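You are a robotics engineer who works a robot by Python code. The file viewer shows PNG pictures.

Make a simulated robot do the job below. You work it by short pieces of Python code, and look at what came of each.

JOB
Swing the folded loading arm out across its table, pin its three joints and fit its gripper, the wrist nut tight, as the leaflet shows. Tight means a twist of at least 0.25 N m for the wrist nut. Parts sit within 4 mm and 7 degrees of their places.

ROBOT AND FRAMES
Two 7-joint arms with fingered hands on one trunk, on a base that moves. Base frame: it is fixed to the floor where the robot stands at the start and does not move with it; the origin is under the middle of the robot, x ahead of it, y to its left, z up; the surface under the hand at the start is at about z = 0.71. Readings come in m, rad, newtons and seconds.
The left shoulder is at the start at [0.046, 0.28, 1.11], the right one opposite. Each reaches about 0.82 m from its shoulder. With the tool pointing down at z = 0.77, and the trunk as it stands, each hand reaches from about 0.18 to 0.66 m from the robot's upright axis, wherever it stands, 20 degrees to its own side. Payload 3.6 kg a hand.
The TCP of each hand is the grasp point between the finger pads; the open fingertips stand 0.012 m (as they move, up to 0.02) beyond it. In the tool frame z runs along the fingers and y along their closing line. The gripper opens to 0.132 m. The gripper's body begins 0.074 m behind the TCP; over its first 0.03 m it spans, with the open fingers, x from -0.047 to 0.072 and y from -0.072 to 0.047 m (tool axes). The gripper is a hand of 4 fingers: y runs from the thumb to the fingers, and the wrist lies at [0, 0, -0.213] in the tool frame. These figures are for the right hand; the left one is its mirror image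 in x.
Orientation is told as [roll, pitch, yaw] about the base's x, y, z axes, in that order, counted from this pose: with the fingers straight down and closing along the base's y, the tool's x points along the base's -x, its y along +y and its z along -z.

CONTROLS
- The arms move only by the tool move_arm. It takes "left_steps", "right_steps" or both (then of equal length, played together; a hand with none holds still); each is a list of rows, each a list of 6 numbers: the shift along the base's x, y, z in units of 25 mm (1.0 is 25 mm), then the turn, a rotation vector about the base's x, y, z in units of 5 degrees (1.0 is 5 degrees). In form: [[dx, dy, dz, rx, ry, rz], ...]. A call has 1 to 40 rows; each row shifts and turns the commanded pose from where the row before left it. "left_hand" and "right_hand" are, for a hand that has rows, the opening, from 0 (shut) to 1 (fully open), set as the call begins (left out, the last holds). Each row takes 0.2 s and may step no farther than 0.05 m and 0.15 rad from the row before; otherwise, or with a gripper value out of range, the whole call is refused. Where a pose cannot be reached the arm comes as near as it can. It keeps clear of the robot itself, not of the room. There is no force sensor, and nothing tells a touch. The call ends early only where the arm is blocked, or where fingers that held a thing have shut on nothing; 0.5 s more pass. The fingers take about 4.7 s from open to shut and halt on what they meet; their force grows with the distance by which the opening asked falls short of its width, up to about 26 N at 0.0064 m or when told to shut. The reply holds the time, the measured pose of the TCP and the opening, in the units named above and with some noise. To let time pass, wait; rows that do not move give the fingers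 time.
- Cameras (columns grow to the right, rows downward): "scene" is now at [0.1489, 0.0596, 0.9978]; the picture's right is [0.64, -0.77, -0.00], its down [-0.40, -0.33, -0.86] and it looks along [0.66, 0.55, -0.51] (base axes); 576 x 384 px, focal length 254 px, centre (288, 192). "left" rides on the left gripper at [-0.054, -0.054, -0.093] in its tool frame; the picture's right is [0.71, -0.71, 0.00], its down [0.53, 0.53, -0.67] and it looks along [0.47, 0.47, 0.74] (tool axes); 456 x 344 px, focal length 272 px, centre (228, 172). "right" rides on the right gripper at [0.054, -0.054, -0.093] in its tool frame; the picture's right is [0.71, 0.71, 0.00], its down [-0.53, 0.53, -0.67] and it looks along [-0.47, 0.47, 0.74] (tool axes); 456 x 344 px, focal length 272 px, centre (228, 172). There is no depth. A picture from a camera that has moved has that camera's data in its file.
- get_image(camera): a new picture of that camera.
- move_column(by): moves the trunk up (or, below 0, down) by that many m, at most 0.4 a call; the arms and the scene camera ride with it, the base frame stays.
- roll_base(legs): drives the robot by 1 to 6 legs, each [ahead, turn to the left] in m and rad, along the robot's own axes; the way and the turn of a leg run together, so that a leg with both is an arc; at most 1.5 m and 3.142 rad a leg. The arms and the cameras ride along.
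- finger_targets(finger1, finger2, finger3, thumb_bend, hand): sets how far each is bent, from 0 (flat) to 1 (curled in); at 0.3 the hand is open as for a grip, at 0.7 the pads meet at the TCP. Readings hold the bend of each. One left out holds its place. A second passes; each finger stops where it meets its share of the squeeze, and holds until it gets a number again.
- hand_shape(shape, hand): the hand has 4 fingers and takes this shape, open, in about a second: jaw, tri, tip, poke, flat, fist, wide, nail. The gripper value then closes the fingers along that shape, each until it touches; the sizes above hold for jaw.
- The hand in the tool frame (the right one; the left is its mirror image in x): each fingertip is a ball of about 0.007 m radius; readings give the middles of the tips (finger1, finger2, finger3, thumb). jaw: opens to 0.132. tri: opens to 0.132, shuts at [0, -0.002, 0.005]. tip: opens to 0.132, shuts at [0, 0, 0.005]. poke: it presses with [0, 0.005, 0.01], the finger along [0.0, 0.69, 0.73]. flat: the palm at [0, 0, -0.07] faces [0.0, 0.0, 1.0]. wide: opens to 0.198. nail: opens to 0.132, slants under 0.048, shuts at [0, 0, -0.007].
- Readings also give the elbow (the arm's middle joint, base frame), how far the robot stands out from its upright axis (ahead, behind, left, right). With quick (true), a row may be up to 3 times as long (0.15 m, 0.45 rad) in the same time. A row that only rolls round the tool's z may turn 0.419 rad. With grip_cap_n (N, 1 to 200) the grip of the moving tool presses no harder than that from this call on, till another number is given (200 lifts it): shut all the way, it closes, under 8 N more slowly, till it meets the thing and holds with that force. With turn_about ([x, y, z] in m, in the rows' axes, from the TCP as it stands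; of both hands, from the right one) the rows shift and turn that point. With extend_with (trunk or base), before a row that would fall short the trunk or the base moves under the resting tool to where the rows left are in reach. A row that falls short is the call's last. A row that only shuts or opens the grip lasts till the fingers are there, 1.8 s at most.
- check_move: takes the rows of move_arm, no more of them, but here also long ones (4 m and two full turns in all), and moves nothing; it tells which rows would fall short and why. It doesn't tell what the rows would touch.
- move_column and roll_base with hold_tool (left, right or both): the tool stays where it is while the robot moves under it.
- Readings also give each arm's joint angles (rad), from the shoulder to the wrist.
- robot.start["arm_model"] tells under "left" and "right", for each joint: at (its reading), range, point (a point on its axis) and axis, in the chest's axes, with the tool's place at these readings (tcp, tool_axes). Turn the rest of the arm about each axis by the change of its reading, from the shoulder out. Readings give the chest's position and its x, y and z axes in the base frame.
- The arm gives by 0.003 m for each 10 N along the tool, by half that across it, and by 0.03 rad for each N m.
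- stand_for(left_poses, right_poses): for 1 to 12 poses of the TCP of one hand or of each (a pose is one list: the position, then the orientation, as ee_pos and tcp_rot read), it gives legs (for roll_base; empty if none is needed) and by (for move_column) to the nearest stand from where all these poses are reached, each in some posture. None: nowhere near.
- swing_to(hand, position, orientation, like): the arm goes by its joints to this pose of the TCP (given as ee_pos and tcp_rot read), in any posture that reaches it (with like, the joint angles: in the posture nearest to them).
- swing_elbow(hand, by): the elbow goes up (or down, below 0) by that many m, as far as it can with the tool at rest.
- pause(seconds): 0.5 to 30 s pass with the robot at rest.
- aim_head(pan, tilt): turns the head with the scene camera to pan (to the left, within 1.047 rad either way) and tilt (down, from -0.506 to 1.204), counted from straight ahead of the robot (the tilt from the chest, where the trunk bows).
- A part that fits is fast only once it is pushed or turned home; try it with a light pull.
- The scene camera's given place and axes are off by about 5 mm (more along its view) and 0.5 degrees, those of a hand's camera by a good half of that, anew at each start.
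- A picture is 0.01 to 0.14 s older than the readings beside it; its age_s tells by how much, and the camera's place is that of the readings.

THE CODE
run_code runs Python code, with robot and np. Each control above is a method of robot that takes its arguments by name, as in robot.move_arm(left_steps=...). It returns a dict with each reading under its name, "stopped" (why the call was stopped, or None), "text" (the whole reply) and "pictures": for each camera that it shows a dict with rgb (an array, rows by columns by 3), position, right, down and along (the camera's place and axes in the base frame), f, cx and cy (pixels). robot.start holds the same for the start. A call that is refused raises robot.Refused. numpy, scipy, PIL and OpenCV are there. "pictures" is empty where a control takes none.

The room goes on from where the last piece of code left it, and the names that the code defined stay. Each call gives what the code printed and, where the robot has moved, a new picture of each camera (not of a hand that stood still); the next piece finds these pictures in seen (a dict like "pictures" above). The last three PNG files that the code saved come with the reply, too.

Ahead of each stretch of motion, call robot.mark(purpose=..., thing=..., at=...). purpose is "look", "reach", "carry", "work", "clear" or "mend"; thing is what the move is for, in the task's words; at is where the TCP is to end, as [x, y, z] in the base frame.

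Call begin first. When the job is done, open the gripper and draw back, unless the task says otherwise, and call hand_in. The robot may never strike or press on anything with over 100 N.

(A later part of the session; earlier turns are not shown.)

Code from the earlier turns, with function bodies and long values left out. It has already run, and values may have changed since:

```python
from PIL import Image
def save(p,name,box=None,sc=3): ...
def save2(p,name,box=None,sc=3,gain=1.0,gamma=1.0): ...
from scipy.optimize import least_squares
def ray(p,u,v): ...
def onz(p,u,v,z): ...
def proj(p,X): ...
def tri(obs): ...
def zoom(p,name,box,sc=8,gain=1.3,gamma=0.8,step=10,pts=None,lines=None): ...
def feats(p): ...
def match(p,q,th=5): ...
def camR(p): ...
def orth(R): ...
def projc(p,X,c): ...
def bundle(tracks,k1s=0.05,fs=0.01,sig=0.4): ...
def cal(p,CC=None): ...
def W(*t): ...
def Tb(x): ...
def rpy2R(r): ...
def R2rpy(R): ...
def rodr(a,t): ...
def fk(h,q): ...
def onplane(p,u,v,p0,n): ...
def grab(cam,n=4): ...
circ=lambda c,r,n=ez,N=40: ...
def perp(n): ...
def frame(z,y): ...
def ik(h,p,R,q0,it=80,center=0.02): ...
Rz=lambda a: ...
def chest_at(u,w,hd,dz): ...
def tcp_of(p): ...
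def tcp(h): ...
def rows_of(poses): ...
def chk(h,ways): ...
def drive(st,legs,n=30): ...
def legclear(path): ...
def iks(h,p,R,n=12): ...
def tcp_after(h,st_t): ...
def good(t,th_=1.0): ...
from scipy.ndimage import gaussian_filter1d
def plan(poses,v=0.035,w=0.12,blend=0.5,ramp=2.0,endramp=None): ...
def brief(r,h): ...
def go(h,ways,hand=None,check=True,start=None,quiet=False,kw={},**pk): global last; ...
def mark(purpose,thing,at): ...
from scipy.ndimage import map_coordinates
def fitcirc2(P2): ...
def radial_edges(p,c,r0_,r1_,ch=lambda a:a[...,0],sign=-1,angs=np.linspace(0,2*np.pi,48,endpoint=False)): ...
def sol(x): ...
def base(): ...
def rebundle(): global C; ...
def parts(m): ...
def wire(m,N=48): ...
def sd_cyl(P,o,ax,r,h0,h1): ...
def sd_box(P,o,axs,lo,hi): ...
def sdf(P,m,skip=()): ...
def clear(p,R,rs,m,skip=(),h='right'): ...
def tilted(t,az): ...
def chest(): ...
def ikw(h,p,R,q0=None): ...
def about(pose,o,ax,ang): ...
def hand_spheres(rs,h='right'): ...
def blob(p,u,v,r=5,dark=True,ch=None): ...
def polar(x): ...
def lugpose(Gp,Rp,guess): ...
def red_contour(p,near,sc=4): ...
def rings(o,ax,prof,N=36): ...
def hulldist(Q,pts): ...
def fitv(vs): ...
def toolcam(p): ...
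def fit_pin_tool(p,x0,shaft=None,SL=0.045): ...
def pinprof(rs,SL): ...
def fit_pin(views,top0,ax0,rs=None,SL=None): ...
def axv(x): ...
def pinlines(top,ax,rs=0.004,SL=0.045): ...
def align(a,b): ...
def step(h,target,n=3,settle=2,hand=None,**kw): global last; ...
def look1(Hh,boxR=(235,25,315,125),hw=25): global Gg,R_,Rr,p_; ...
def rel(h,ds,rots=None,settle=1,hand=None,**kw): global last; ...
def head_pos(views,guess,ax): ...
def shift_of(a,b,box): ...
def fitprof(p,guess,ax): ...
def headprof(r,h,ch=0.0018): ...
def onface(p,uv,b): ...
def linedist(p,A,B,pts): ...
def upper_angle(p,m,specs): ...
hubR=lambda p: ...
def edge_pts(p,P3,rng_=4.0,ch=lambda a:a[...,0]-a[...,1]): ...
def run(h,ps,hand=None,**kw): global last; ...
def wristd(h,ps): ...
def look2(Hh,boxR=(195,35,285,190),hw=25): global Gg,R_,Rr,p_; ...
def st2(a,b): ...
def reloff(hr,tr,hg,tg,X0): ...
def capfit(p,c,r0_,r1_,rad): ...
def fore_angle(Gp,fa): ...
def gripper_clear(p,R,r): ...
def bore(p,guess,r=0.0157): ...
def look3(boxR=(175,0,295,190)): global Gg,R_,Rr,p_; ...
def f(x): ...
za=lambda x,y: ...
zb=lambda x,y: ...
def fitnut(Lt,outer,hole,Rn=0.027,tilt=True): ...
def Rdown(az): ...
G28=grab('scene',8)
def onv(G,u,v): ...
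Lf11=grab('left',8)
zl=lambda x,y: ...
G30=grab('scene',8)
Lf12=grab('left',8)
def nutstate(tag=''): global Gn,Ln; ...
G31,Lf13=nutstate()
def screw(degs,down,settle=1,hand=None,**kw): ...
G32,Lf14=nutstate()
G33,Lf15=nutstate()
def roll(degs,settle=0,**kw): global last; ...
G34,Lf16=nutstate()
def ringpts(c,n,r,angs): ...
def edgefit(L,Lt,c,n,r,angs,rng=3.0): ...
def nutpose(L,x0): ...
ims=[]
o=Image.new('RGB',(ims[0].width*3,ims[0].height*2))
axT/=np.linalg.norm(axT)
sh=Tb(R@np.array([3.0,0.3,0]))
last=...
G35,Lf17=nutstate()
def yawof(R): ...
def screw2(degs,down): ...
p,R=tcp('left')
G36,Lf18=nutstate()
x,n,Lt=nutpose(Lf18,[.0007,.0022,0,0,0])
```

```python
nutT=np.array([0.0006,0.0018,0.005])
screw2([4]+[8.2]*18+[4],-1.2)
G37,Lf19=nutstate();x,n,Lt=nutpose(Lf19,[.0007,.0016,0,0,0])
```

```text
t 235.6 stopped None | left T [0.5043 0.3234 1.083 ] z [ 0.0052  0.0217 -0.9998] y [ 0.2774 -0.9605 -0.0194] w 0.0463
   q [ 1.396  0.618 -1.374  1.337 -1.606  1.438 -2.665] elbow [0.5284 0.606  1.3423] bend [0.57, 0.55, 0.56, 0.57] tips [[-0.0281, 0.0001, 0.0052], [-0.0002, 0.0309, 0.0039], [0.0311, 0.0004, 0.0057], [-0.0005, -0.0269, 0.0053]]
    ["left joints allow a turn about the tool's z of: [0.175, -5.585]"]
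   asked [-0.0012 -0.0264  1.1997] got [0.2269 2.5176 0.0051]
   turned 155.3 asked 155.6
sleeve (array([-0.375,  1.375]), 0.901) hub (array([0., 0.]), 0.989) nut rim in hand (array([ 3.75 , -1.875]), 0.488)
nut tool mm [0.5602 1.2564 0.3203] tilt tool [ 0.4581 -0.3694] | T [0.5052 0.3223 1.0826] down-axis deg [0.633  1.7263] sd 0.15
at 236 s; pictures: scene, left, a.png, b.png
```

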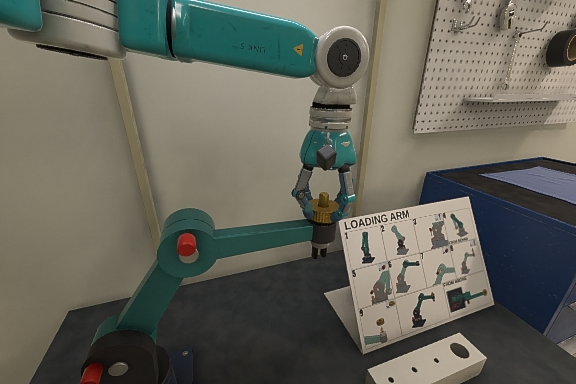

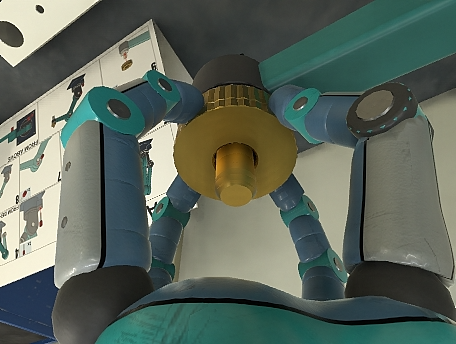

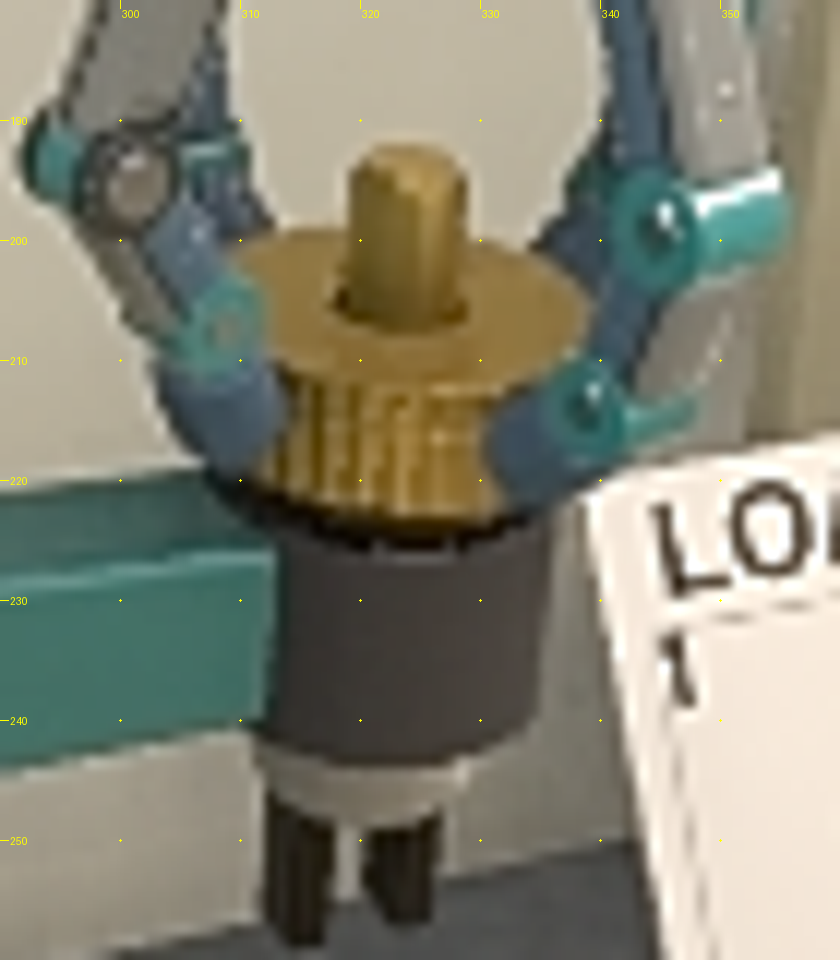

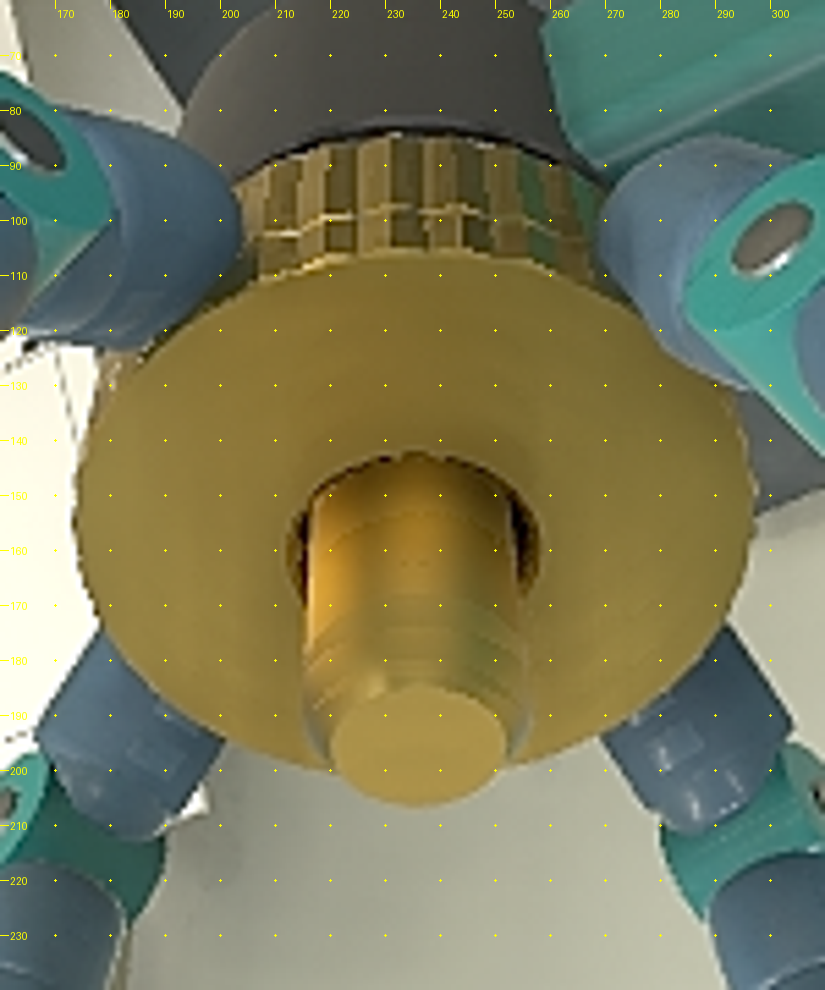

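```python
def regrip(total):
    global last
    p,Rb=tcp('left');mark('reach','wrist nut',p)
    last=robot.move_arm(left_steps=[[0.0]*6],left_hand=0.55)
    assert last['left_gripper_width']>0.068
    k=int(np.ceil((total-60)/23));roll([-10,-20]+[-(total-60)/k]*k+[-20,-10])
    L=grab('left',6);p,R=tcp('left');c0=R.T@Rb@np.array([.0006,.0016,0])
    x,n,Lt=nutpose(L,np.r_[c0[:2],0.0003,0,0]);x,n,Lt=nutpose(L,x)
    return L,x
Lf20,x=regrip(311)
p,R=tcp('left');dd=np.r_[x[:2]-[0.0005,0.0014],0];print(dd*1000)
if np.linalg.norm(dd)<0.004 and abs(x[2])<0.002:
    sh=Tb(R@dd)*1000*0.9;sh[2]=0
    rel('left',[list(sh)],settle=5,hand=0.0)
G38,Lf21=nutstate();x,n,Lt=nutpose(Lf21,[.0007,.0016,0,0,0])
```

```text
t 240.2 stopped None | left T [0.5051 0.3236 1.0852] z [ 0.0048  0.0218 -0.9998] y [-0.5439 -0.8389 -0.0209] w 0.0722
   q [ 1.347  0.607 -1.285  1.337 -1.667  1.499  2.756] elbow [0.5312 0.6098 1.3317] bend [0.48, 0.48, 0.48, 0.48] tips [[-0.0425, -0.0004, 0.0051], [0.0, 0.0426, 0.005], [0.0439, -0.0003, 0.0063], [0.0003, -0.0432, 0.0055]]
    ["left joints allow a turn about the tool's z of: [5.76, -0.175]"]
nut tool mm [ 2.2734 -0.0494  3.1441] tilt tool [-0.1302  0.7563] | T [0.5071 0.3225 1.082 ] down-axis deg [-0.245   0.6843] sd 0.22
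nut tool mm [ 2.2051 -0.0853  3.1862] tilt tool [-0.2427 -0.184 ] | T [0.507  0.3226 1.082 ] down-axis deg [0.1719 1.5343] sd 0.15
[ 1.7051 -1.4853  0.    ]
sleeve (array([-0.5  ,  1.375]), 0.916) hub (array([0.25, 0.  ]), 0.988) nut rim in hand (array([ 8.875, -4.875]), 0.76)
nut tool mm [-0.2137 -1.1365 -1.2574] tilt tool [-3.7882  1.5448] | T [0.5056 0.3247 1.0864] down-axis deg [-3.734   2.0075] sd 0.33
at 240 s; pictures: scene, left, a.png, b.png
```

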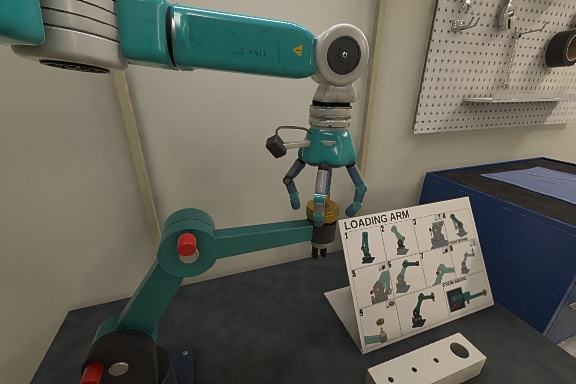

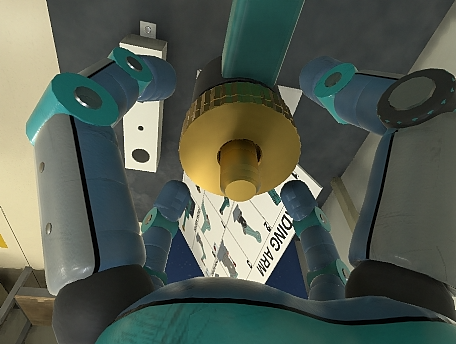

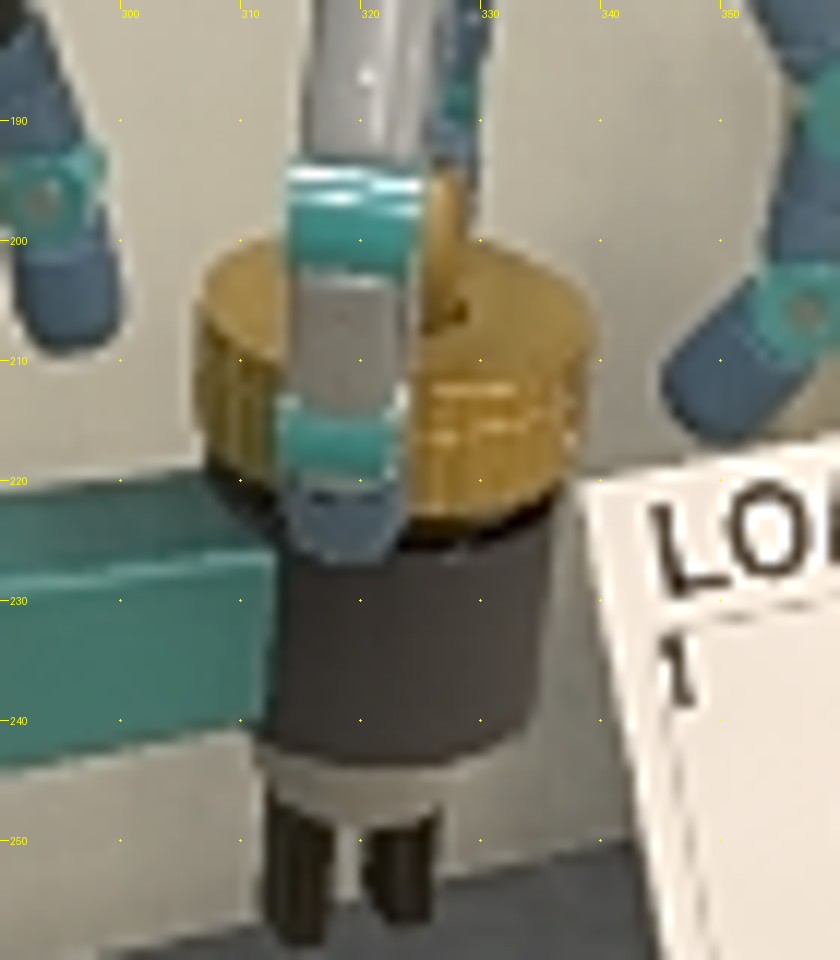

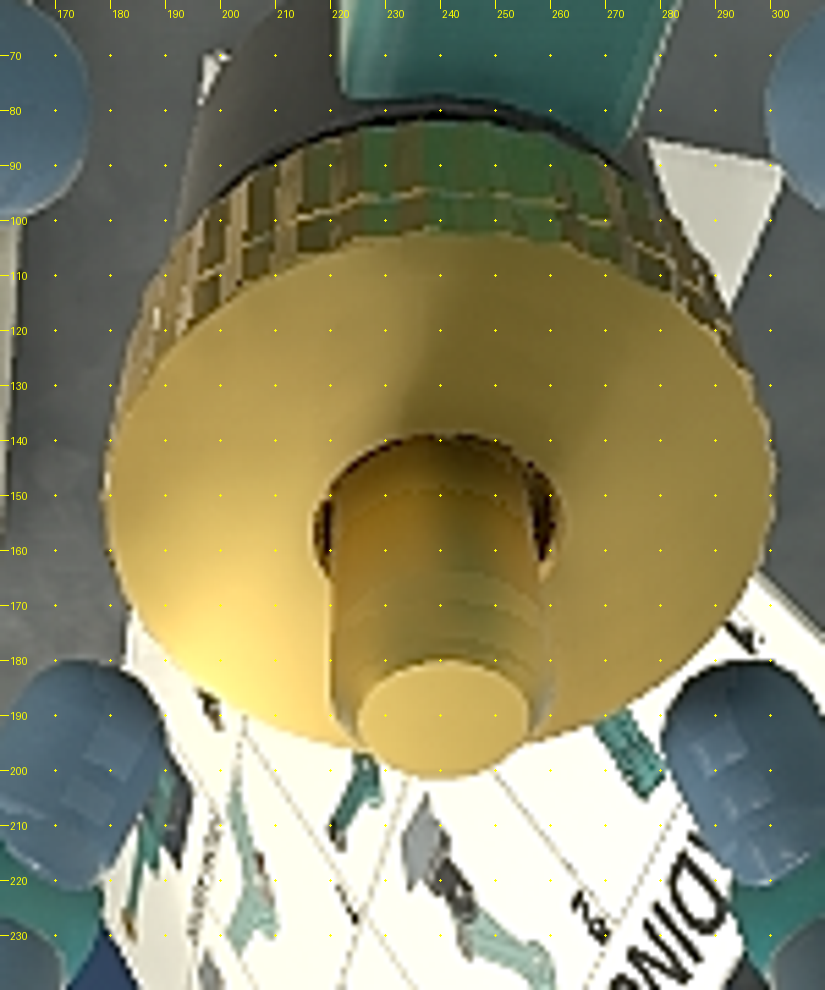

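```python
p,R=tcp('left');sh=Tb(R@dd)*1000*0.9;sh[2]=-2.8
rel('left',[list(sh)],settle=5,hand=0.0)
G38,Lf21=nutstate();x,n,Lt=nutpose(Lf21,[.0007,.0016,0.0005,0,0]);x,n,Lt=nutpose(Lf21,x)
```

```text
t 242.2 stopped None | left T [0.5065 0.3246 1.083 ] z [ 0.0049  0.0235 -0.9997] y [-0.5479 -0.8362 -0.0223] w 0.0481
   q [ 1.344  0.604 -1.288  1.326 -1.67   1.494  2.744] elbow [0.5264 0.6046 1.3285] bend [0.57, 0.55, 0.56, 0.56] tips [[-0.0291, -0.0002, 0.0048], [0.0004, 0.031, 0.0051], [0.0316, 0.0004, 0.0052], [0.0002, -0.0289, 0.0048]]
    ["left joints allow a turn about the tool's z of: [5.76, -0.175]"]
   asked [ 2.0148  0.2867 -2.8   ] got [ 1.377   0.9247 -2.1265]
sleeve (array([-0.5,  1.5]), 0.903) hub (array([0.25, 0.  ]), 0.987) nut rim in hand (array([ 3.625, -2.625]), 0.797)
nut tool mm [ 0.2418  0.5094 -0.256 ] tilt tool [-0.3245 -0.2362] | T [0.5064 0.324  1.0833] down-axis deg [0.1372 1.7205] sd 0.18
nut tool mm [ 0.2506  0.514  -0.2495] tilt tool [-0.325  -0.2311] | T [0.5064 0.324  1.0833] down-axis deg [0.1339 1.7164] sd 0.18
at 242 s; pictures: scene, left, a.png, b.png
```

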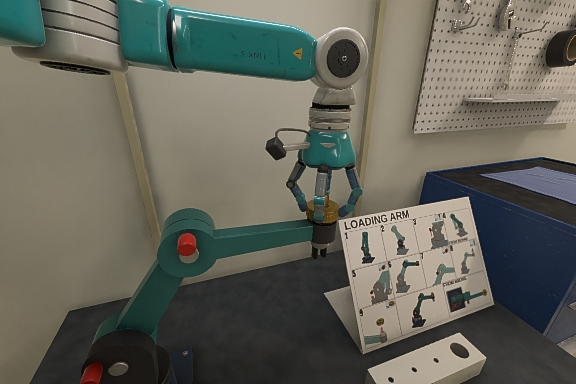

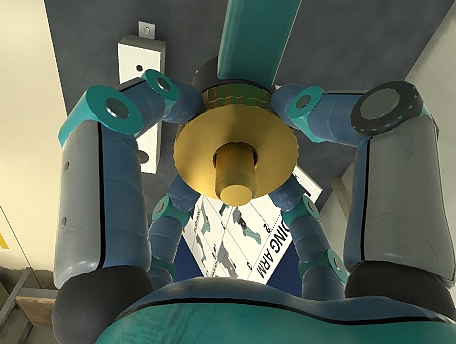

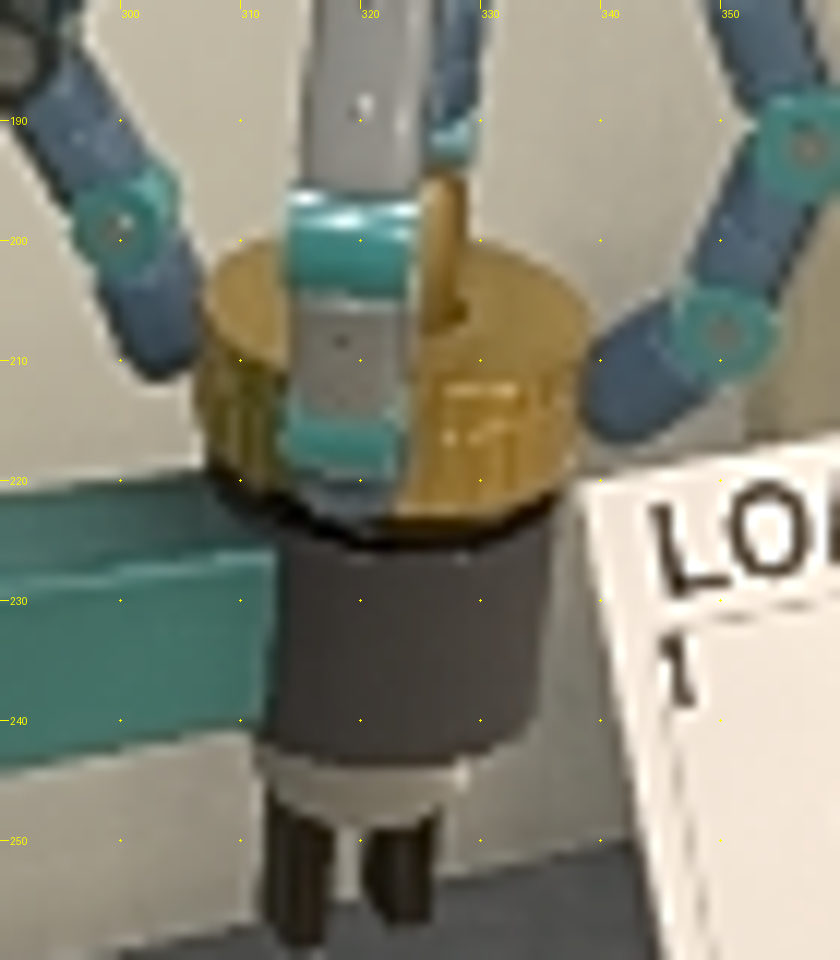

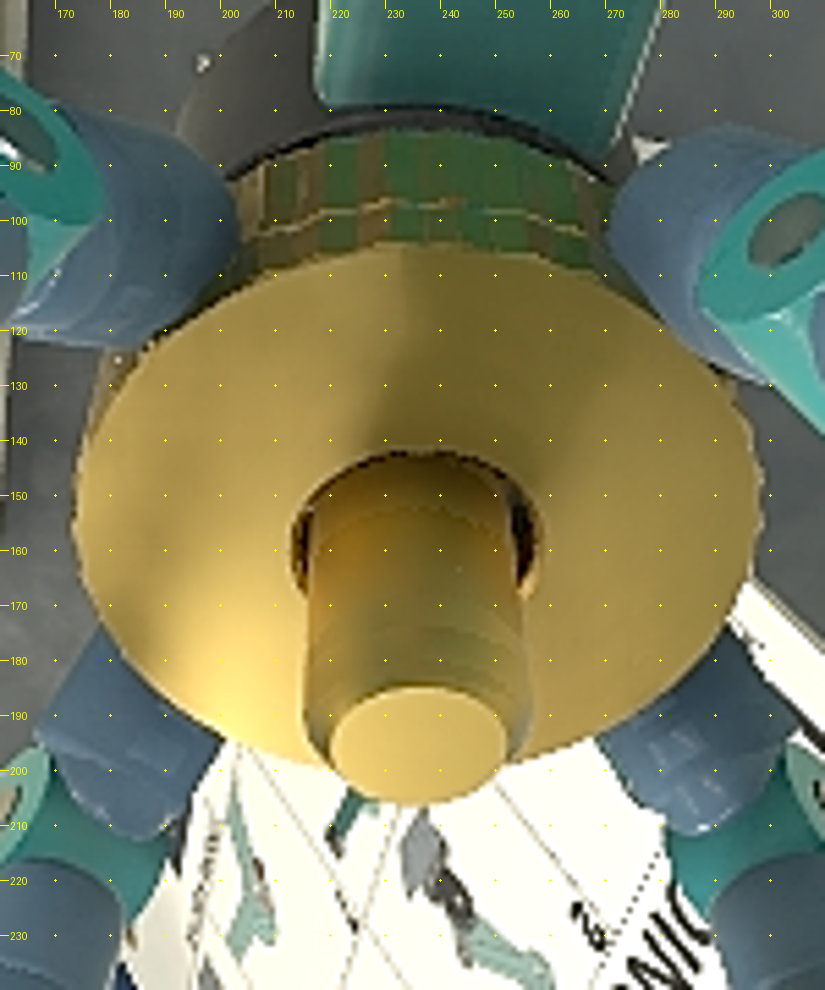

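```python
nutT=np.array([0.0004,0.0012,0.005]);axT=np.array([0.002,0.025,-1.0]);axT/=np.linalg.norm(axT)
p,R=tcp('left');mark('work','wrist nut',p)
screw2([4]+[8.2]*18+[4],0.0)
G39,Lf22=nutstate();x,n,Lt=nutpose(Lf22,[.0004,.0008,0,0,0])
```

```text
t 246.9 stopped None | left T [0.5049 0.3226 1.0816] z [-0.0027  0.0315 -0.9995] y [0.15   0.9882 0.0308] w 0.0479
   q [ 1.379  0.597 -1.34   1.295 -1.616  1.466  0.017] elbow [0.5252 0.6013 1.3366] bend [0.57, 0.56, 0.56, 0.56] tips [[-0.0291, -0.0002, 0.0048], [0.0004, 0.031, 0.0051], [0.0316, 0.0004, 0.0052], [0.0002, -0.0289, 0.0048]]
    ["left joints allow a turn about the tool's z of: [2.967, -2.967]"]
   asked [0. 0. 0.] got [-1.6085 -1.9283 -1.4127]
   turned 155.4 asked 155.6
sleeve (array([-0.625,  1.75 ]), 0.904) hub (array([-0.125,  0.125]), 0.987) nut rim in hand (array([ 1.125, -2.375]), 0.493)
nut tool mm [0.431  0.5758 0.2943] tilt tool [0.2031 0.1775] | T [0.5046 0.3233 1.0813] down-axis deg [-0.3268  2.0133] sd 0.19
at 247 s; pictures: scene, left, a.png, b.png
```

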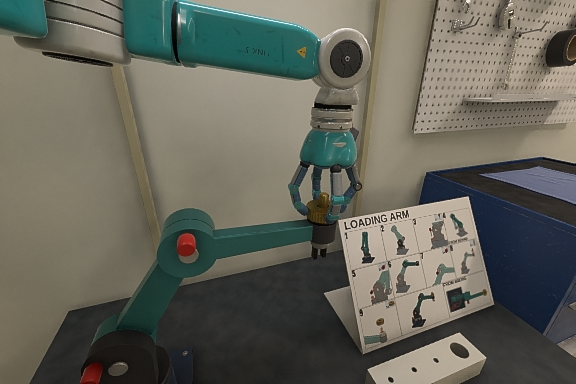

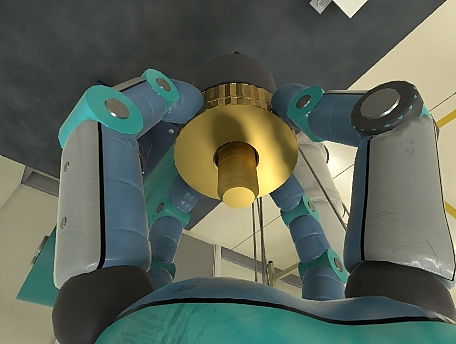

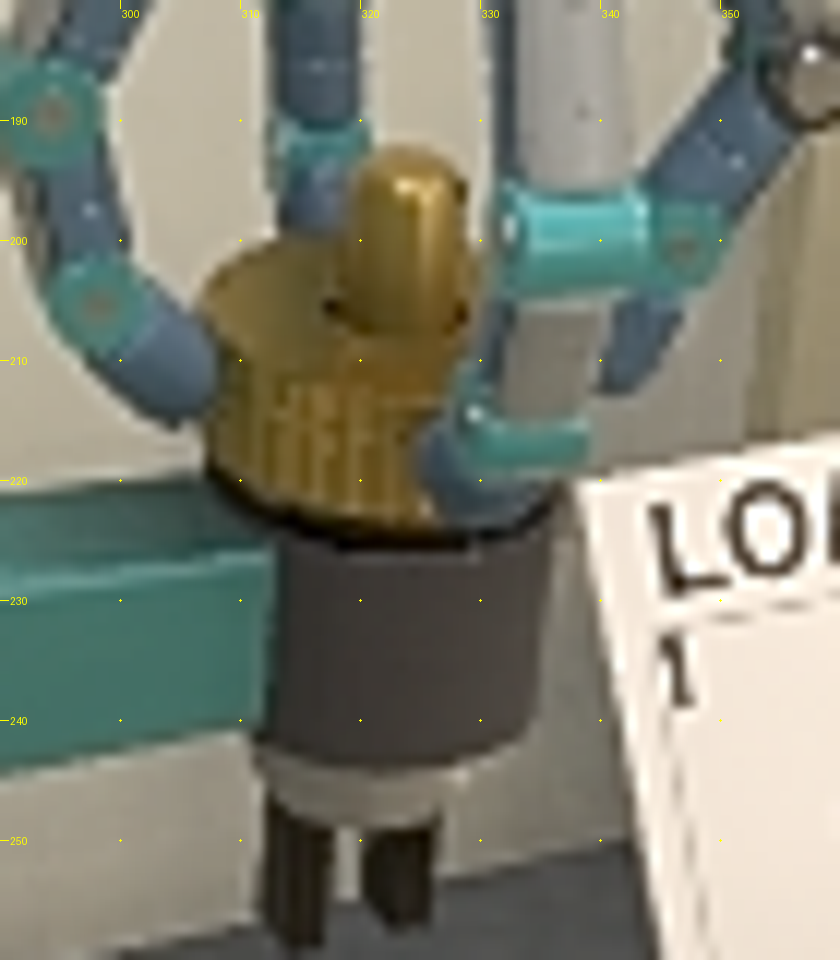

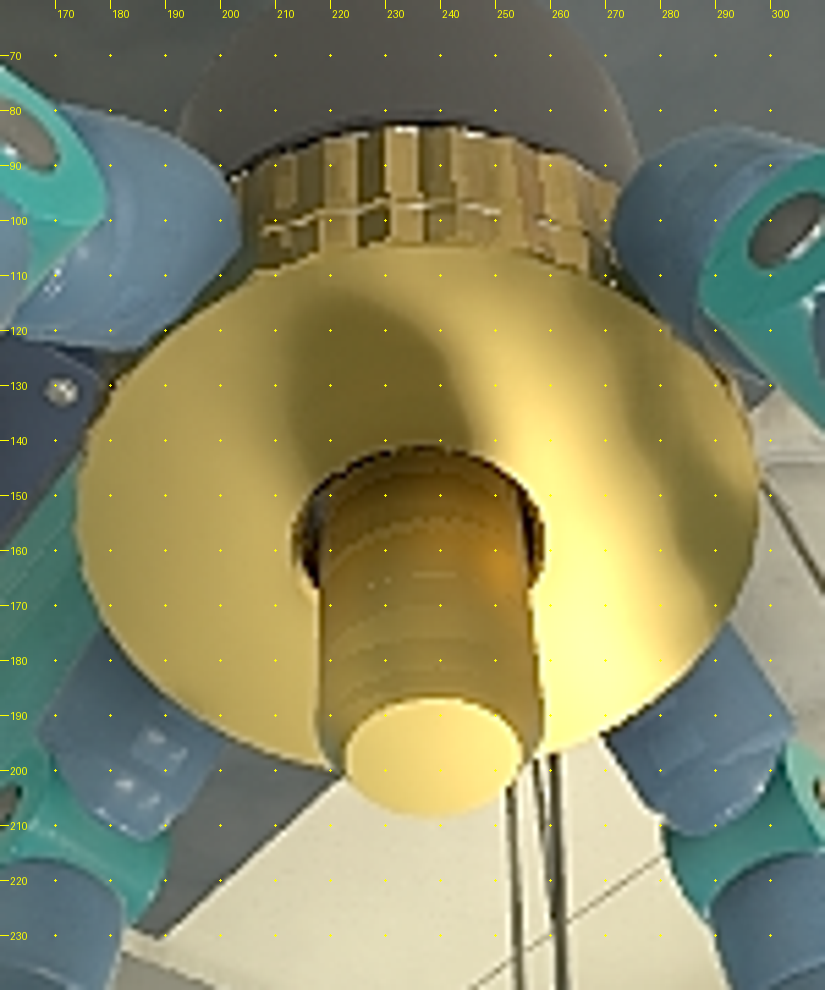

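```python
nutT=np.array([0.0004,0.0009,0.005])
screw2([4]+[8.2]*18+[4],0.0)
G40,Lf23=nutstate();x,n,Lt=nutpose(Lf23,[.0004,.0008,0,0,0])
```

```text
t 251.6 stopped None | left T [0.5059 0.3232 1.0823] z [ 0.0061  0.0281 -0.9996] y [ 0.2655 -0.9638 -0.0255] w 0.0479
   q [ 1.396  0.611 -1.375  1.323 -1.606  1.44  -2.686] elbow [0.527  0.6041 1.3432] bend [0.57, 0.56, 0.56, 0.56] tips [[-0.0291, -0.0002, 0.0048], [0.0004, 0.031, 0.0051], [0.0316, 0.0004, 0.0052], [0.0002, -0.0289, 0.0048]]
    ["left joints allow a turn about the tool's z of: [0.175, -5.76]"]
   asked [0. 0. 0.] got [1.0023 0.5468 0.6565]
   turned 155.97 asked 155.6
sleeve (array([-0.625,  0.875]), 0.94) hub (array([ 0.25 , -0.125]), 0.985) nut rim in hand (array([ 3.375, -3.125]), 0.563)
nut tool mm [0.5568 0.6269 0.4633] tilt tool [0.237  0.4785] | T [0.5066 0.3227 1.0818] down-axis deg [0.7053 1.2119] sd 0.19
at 252 s; pictures: scene, left, a.png, b.png
```

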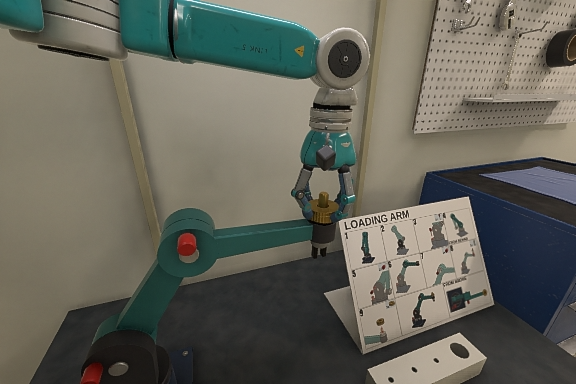

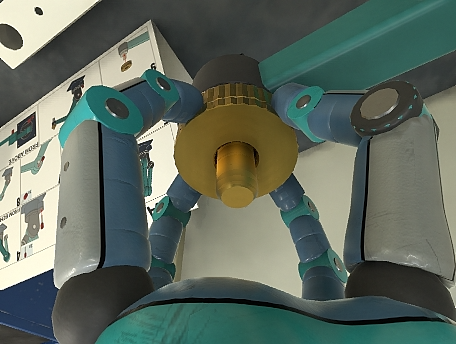

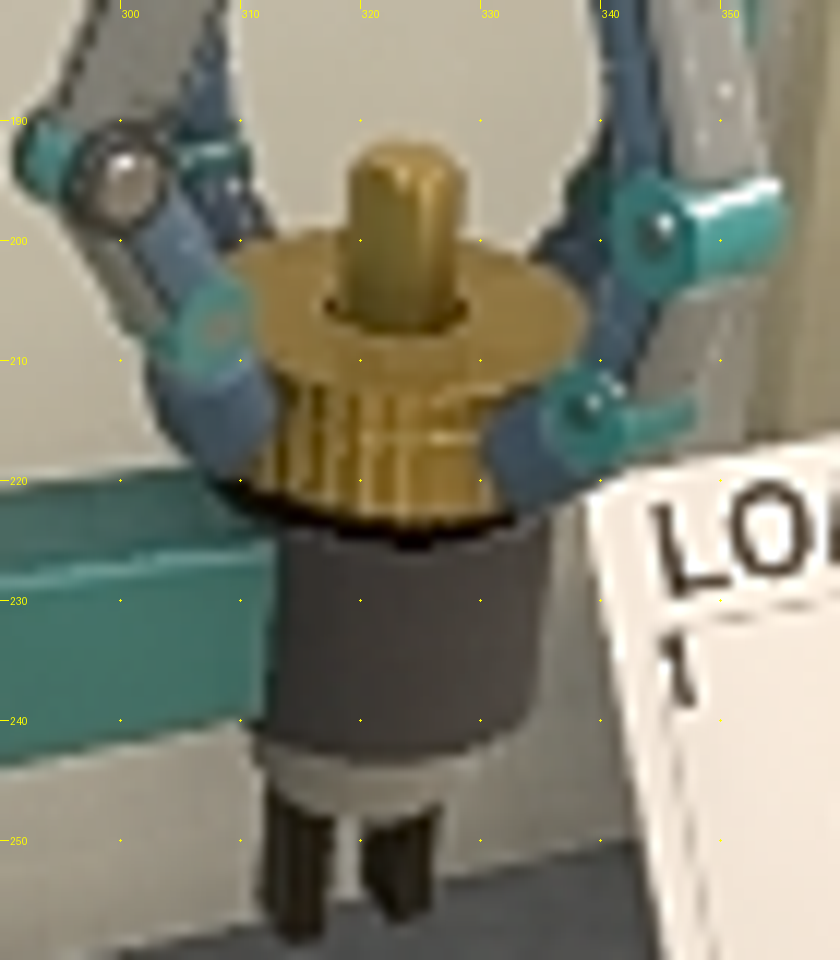

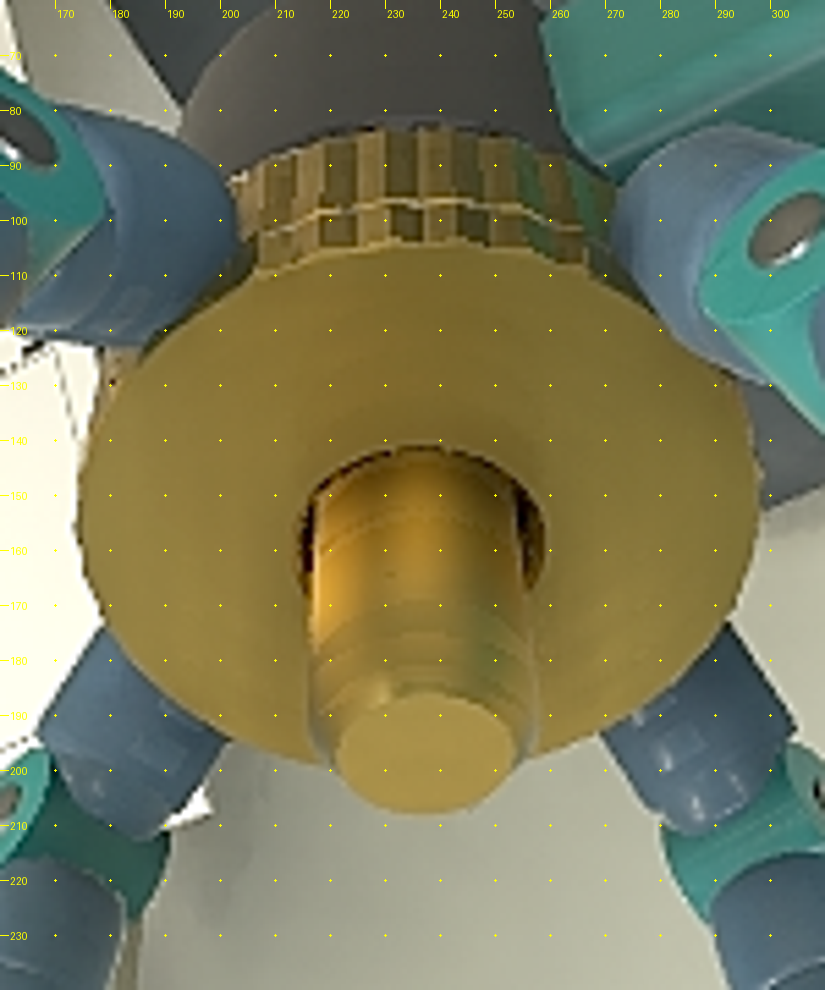

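```python
def regrip(total):
    global last
    p,Rb=tcp('left');mark('reach','wrist nut',p)
    last=robot.move_arm(left_steps=[[0.0]*6],left_hand=0.55)
    assert last['left_gripper_width']>0.068
    k=int(np.ceil((total-60)/23));roll([-10,-20]+[-(total-60)/k]*k+[-20,-10])
    L=grab('left',6);p,R=tcp('left');c0=R.T@Rb@np.array([.0005,.0008,0])
    x,n,Lt=nutpose(L,np.r_[c0[:2],0.0015,0,0]);x,n,Lt=nutpose(L,x);x,n,Lt=nutpose(L,x)
    dd=np.r_[x[:2]-[0.0005,0.0014],0];print(dd*1000)
    if np.linalg.norm(dd)<0.004 and abs(x[2])<0.004 and np.abs(x[3:5]).max()<0.03:
        sh=Tb(R@dd)*1000*0.9;sh[2]=-(x[2]-0.0002)*1000*0.9
        rel('left',[list(sh)],settle=5,hand=0.0)
    return L,x
Lf24,x=regrip(311)
G41,Lf25=nutstate();x,n,Lt=nutpose(Lf25,[.0005,.001,0,0,0])
```

```text
t 257.1 stopped None | left T [0.5064 0.3232 1.0841] z [ 0.0006  0.0254 -0.9997] y [-0.547  -0.8368 -0.0216] w 0.0717
   q [ 1.347  0.599 -1.288  1.316 -1.665  1.497  2.74 ] elbow [0.5262 0.6071 1.3298] bend [0.48, 0.48, 0.48, 0.48] tips [[-0.0432, -0.0006, 0.0049], [0.0001, 0.0427, 0.0043], [0.0435, 0.0004, 0.0059], [0.0001, -0.0435, 0.0052]]
    ["left joints allow a turn about the tool's z of: [5.585, -0.175]"]
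nut tool mm [ 0.7916 -1.1711  1.8893] tilt tool [0.1548 0.138 ] | T [0.5078 0.3238 1.0822] down-axis deg [0.088  1.2577] sd 0.19
nut tool mm [ 0.819  -1.1581  1.9203] tilt tool [0.1699 0.1415] | T [0.5078 0.3238 1.0822] down-axis deg [0.0988 1.2465] sd 0.18
nut tool mm [ 0.8211 -1.1607  1.9194] tilt tool [0.1684 0.1496] | T [0.5078 0.3238 1.0822] down-axis deg [0.0931 1.2406] sd 0.18
[ 0.3211 -2.5607  0.    ]
t 259.4 stopped None | left T [0.5061 0.3254 1.0808] z [ 0.0015  0.0265 -0.9996] y [-0.5496 -0.8351 -0.023 ] w 0.0464
   q [ 1.344  0.604 -1.29   1.323 -1.665  1.494  2.737] elbow [0.529  0.6061 1.3294] bend [0.57, 0.55, 0.55, 0.57] tips [[-0.0281, -0.0002, 0.0054], [0.0002, 0.0316, 0.0043], [0.0308, -0.0001, 0.0052], [-0.0002, -0.0278, 0.0053]]
    ["left joints allow a turn about the tool's z of: [5.585, -0.175]"]
   asked [ 1.5026  1.7705 -1.5475] got [-0.3663  2.2531 -3.3631]
sleeve (array([-0.75,  1.  ]), 0.931) hub (array([ 0.25 , -0.125]), 0.986) nut rim in hand (array([ 5.625, -1.   ]), 0.759)
nut tool mm [1.2225 0.9763 0.0666] tilt tool [0.2153 0.1254] | T [0.5066 0.324  1.0807] down-axis deg [0.1984 1.2947] sd 0.15
at 259 s; pictures: scene, left, a.png, b.png
```

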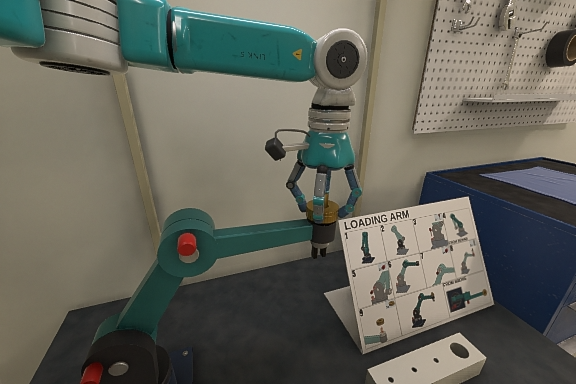

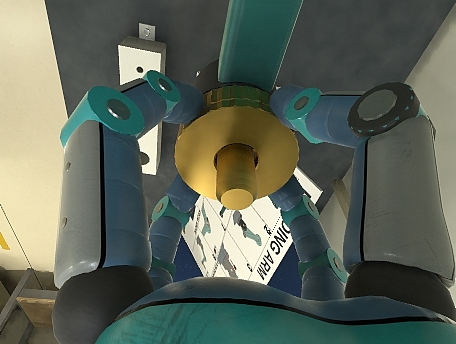

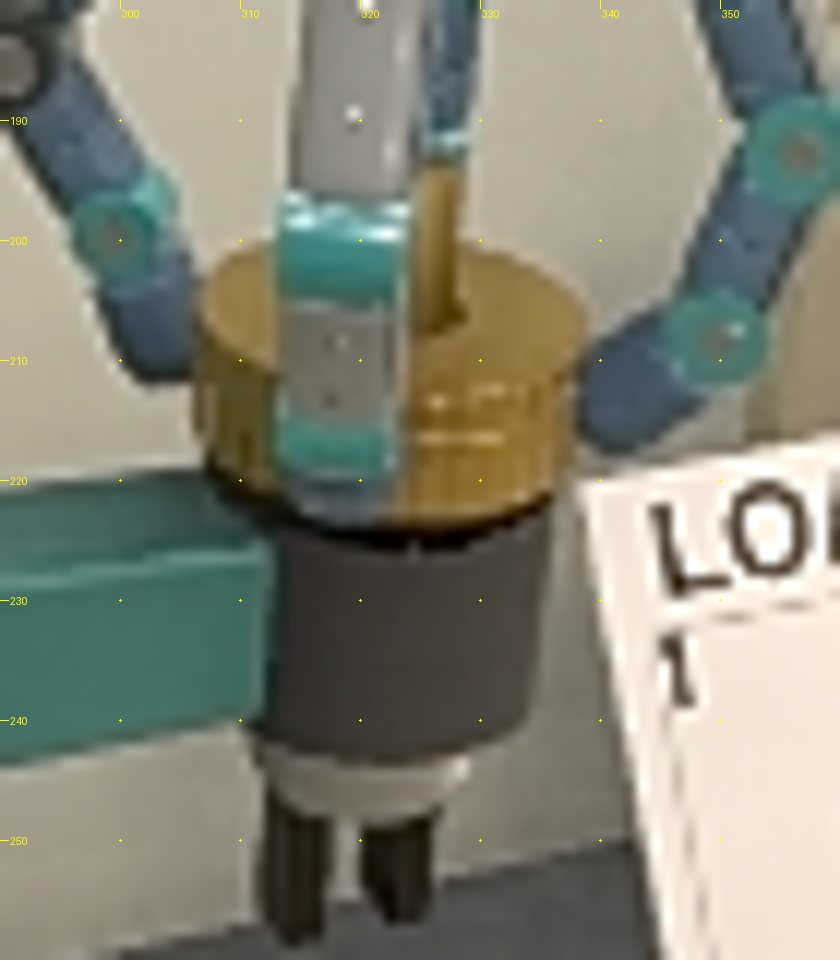

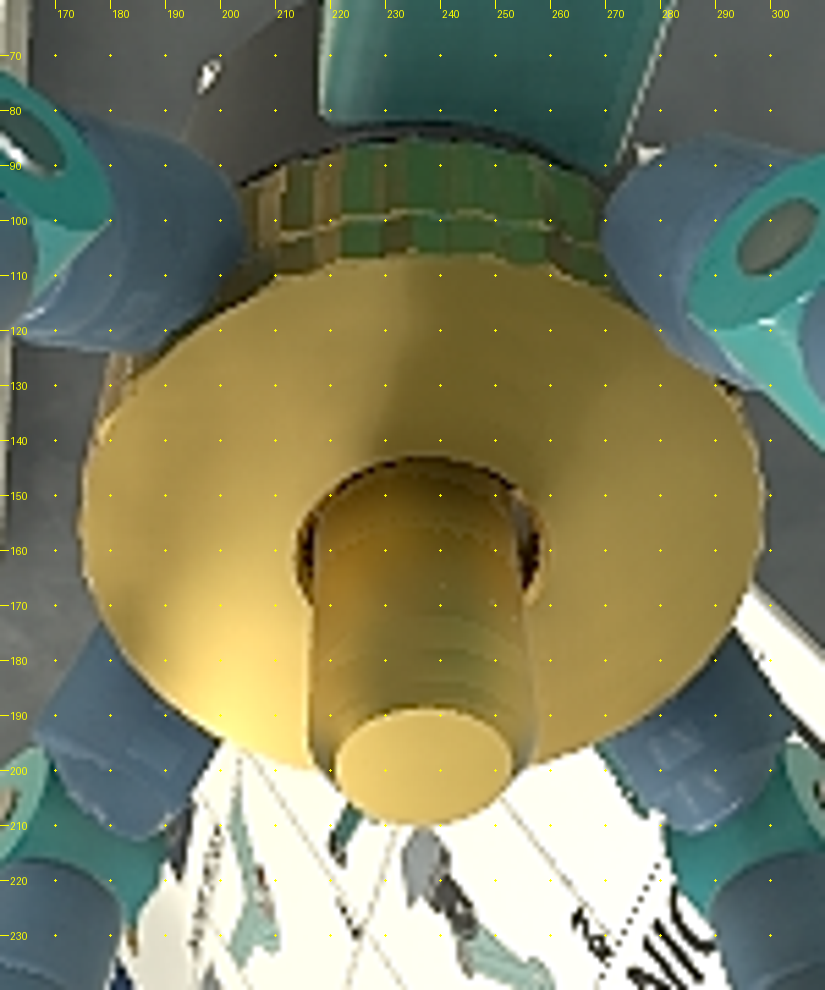

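```python
nutT=np.array([0.0010,0.0014,0.005]);axT=np.array([0.002,0.023,-1.0]);axT/=np.linalg.norm(axT)
p,R=tcp('left');mark('work','wrist nut',p)
screw2([4]+[8.2]*14+[4],0.2)
G42,Lf26=nutstate();x,n,Lt=nutpose(Lf26,[.0008,.001,0,0,0])
```

```text
t 263.3 stopped None | left T [0.5079 0.322  1.0805] z [ 0.0012  0.0226 -0.9997] y [-0.3979  0.9172  0.0203] w 0.0466
   q [ 1.37   0.604 -1.335  1.304 -1.63   1.461  0.576] elbow [0.5283 0.605  1.3356] bend [0.57, 0.55, 0.55, 0.56] tips [[-0.0281, -0.0002, 0.0054], [0.0, 0.0307, 0.0045], [0.0308, -0.0001, 0.0052], [-0.0002, -0.0278, 0.0053]]
    ["left joints allow a turn about the tool's z of: [3.491, -2.443]"]
   asked [ 0.0004  0.0046 -0.1999] got [ 1.8205 -3.4444 -0.2812]
   turned 123.2 asked 122.8
sleeve (array([-0.875,  1.125]), 0.927) hub (array([-0.125,  0.   ]), 0.973) nut rim in hand (array([-10.125,   2.25 ]), 0.529)
nut tool mm [1.4228 0.8459 0.1718] tilt tool [0.427  0.8963] | T [0.5063 0.3222 1.0803] down-axis deg [-0.6818  1.9463] sd 0.14
at 263 s; pictures: scene, left, a.png, b.png
```

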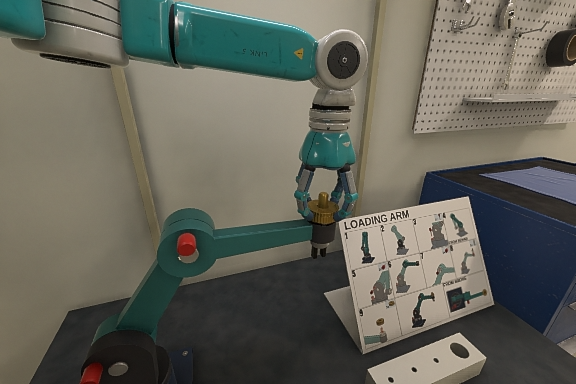

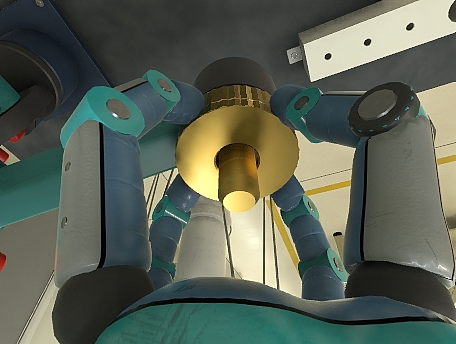

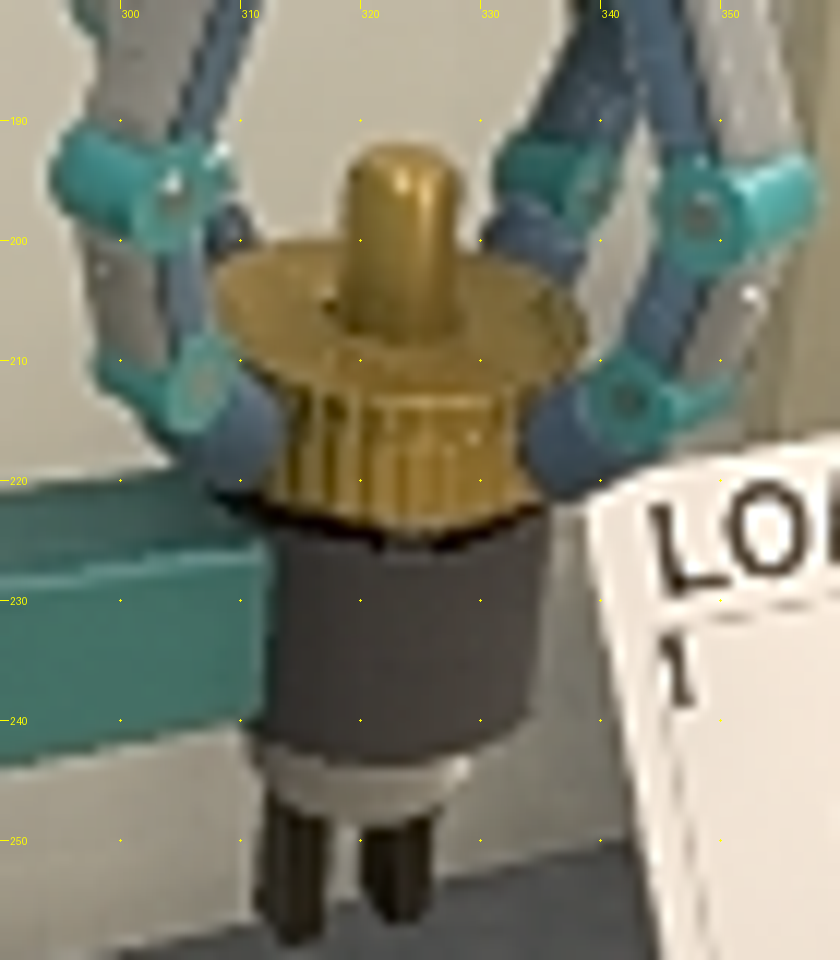

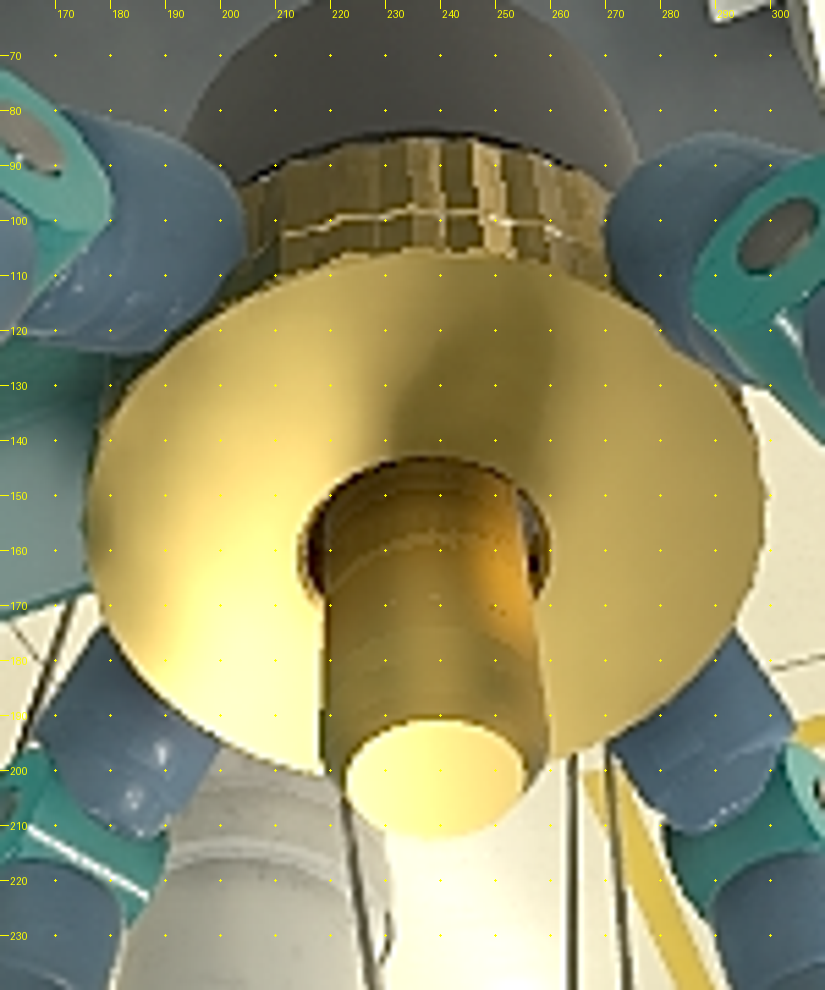

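```python
nutT=np.array([0.0012,0.0012,0.005])
screw2([4]+[8.2]*10+[4],0.2)
G43,Lf27=nutstate();x,n,Lt=nutpose(Lf27,[.0012,.001,0,0,0])
```

```text
t 266.4 stopped None | left T [0.5054 0.3225 1.0808] z [-0.0017  0.0258 -0.9997] y [0.906  0.4231 0.0094] w 0.0467
   q [ 1.386  0.6   -1.358  1.3   -1.611  1.45  -0.96 ] elbow [0.5271 0.6029 1.3407] bend [0.57, 0.55, 0.55, 0.56] tips [[-0.0281, -0.0002, 0.0054], [-0.0007, 0.0316, 0.0058], [0.0308, -0.0001, 0.0052], [-0.0002, -0.0278, 0.0053]]
    ["left joints allow a turn about the tool's z of: [1.92, -4.014]"]
   asked [ 0.0004  0.0046 -0.1999] got [-2.4803  0.5251  0.2744]
   turned 88.42 asked 90.0
sleeve (array([-0.875,  1.125]), 0.936) hub (array([-0.25,  0.  ]), 0.988) nut rim in hand (array([  3.125, -13.875]), 0.398)
nut tool mm [ 0.9914  0.5589 -0.143 ] tilt tool [-0.1035 -0.1119] | T [0.5055 0.3236 1.0809] down-axis deg [-0.155   1.3383] sd 0.19
at 266 s; pictures: scene, left, a.png, b.png
```

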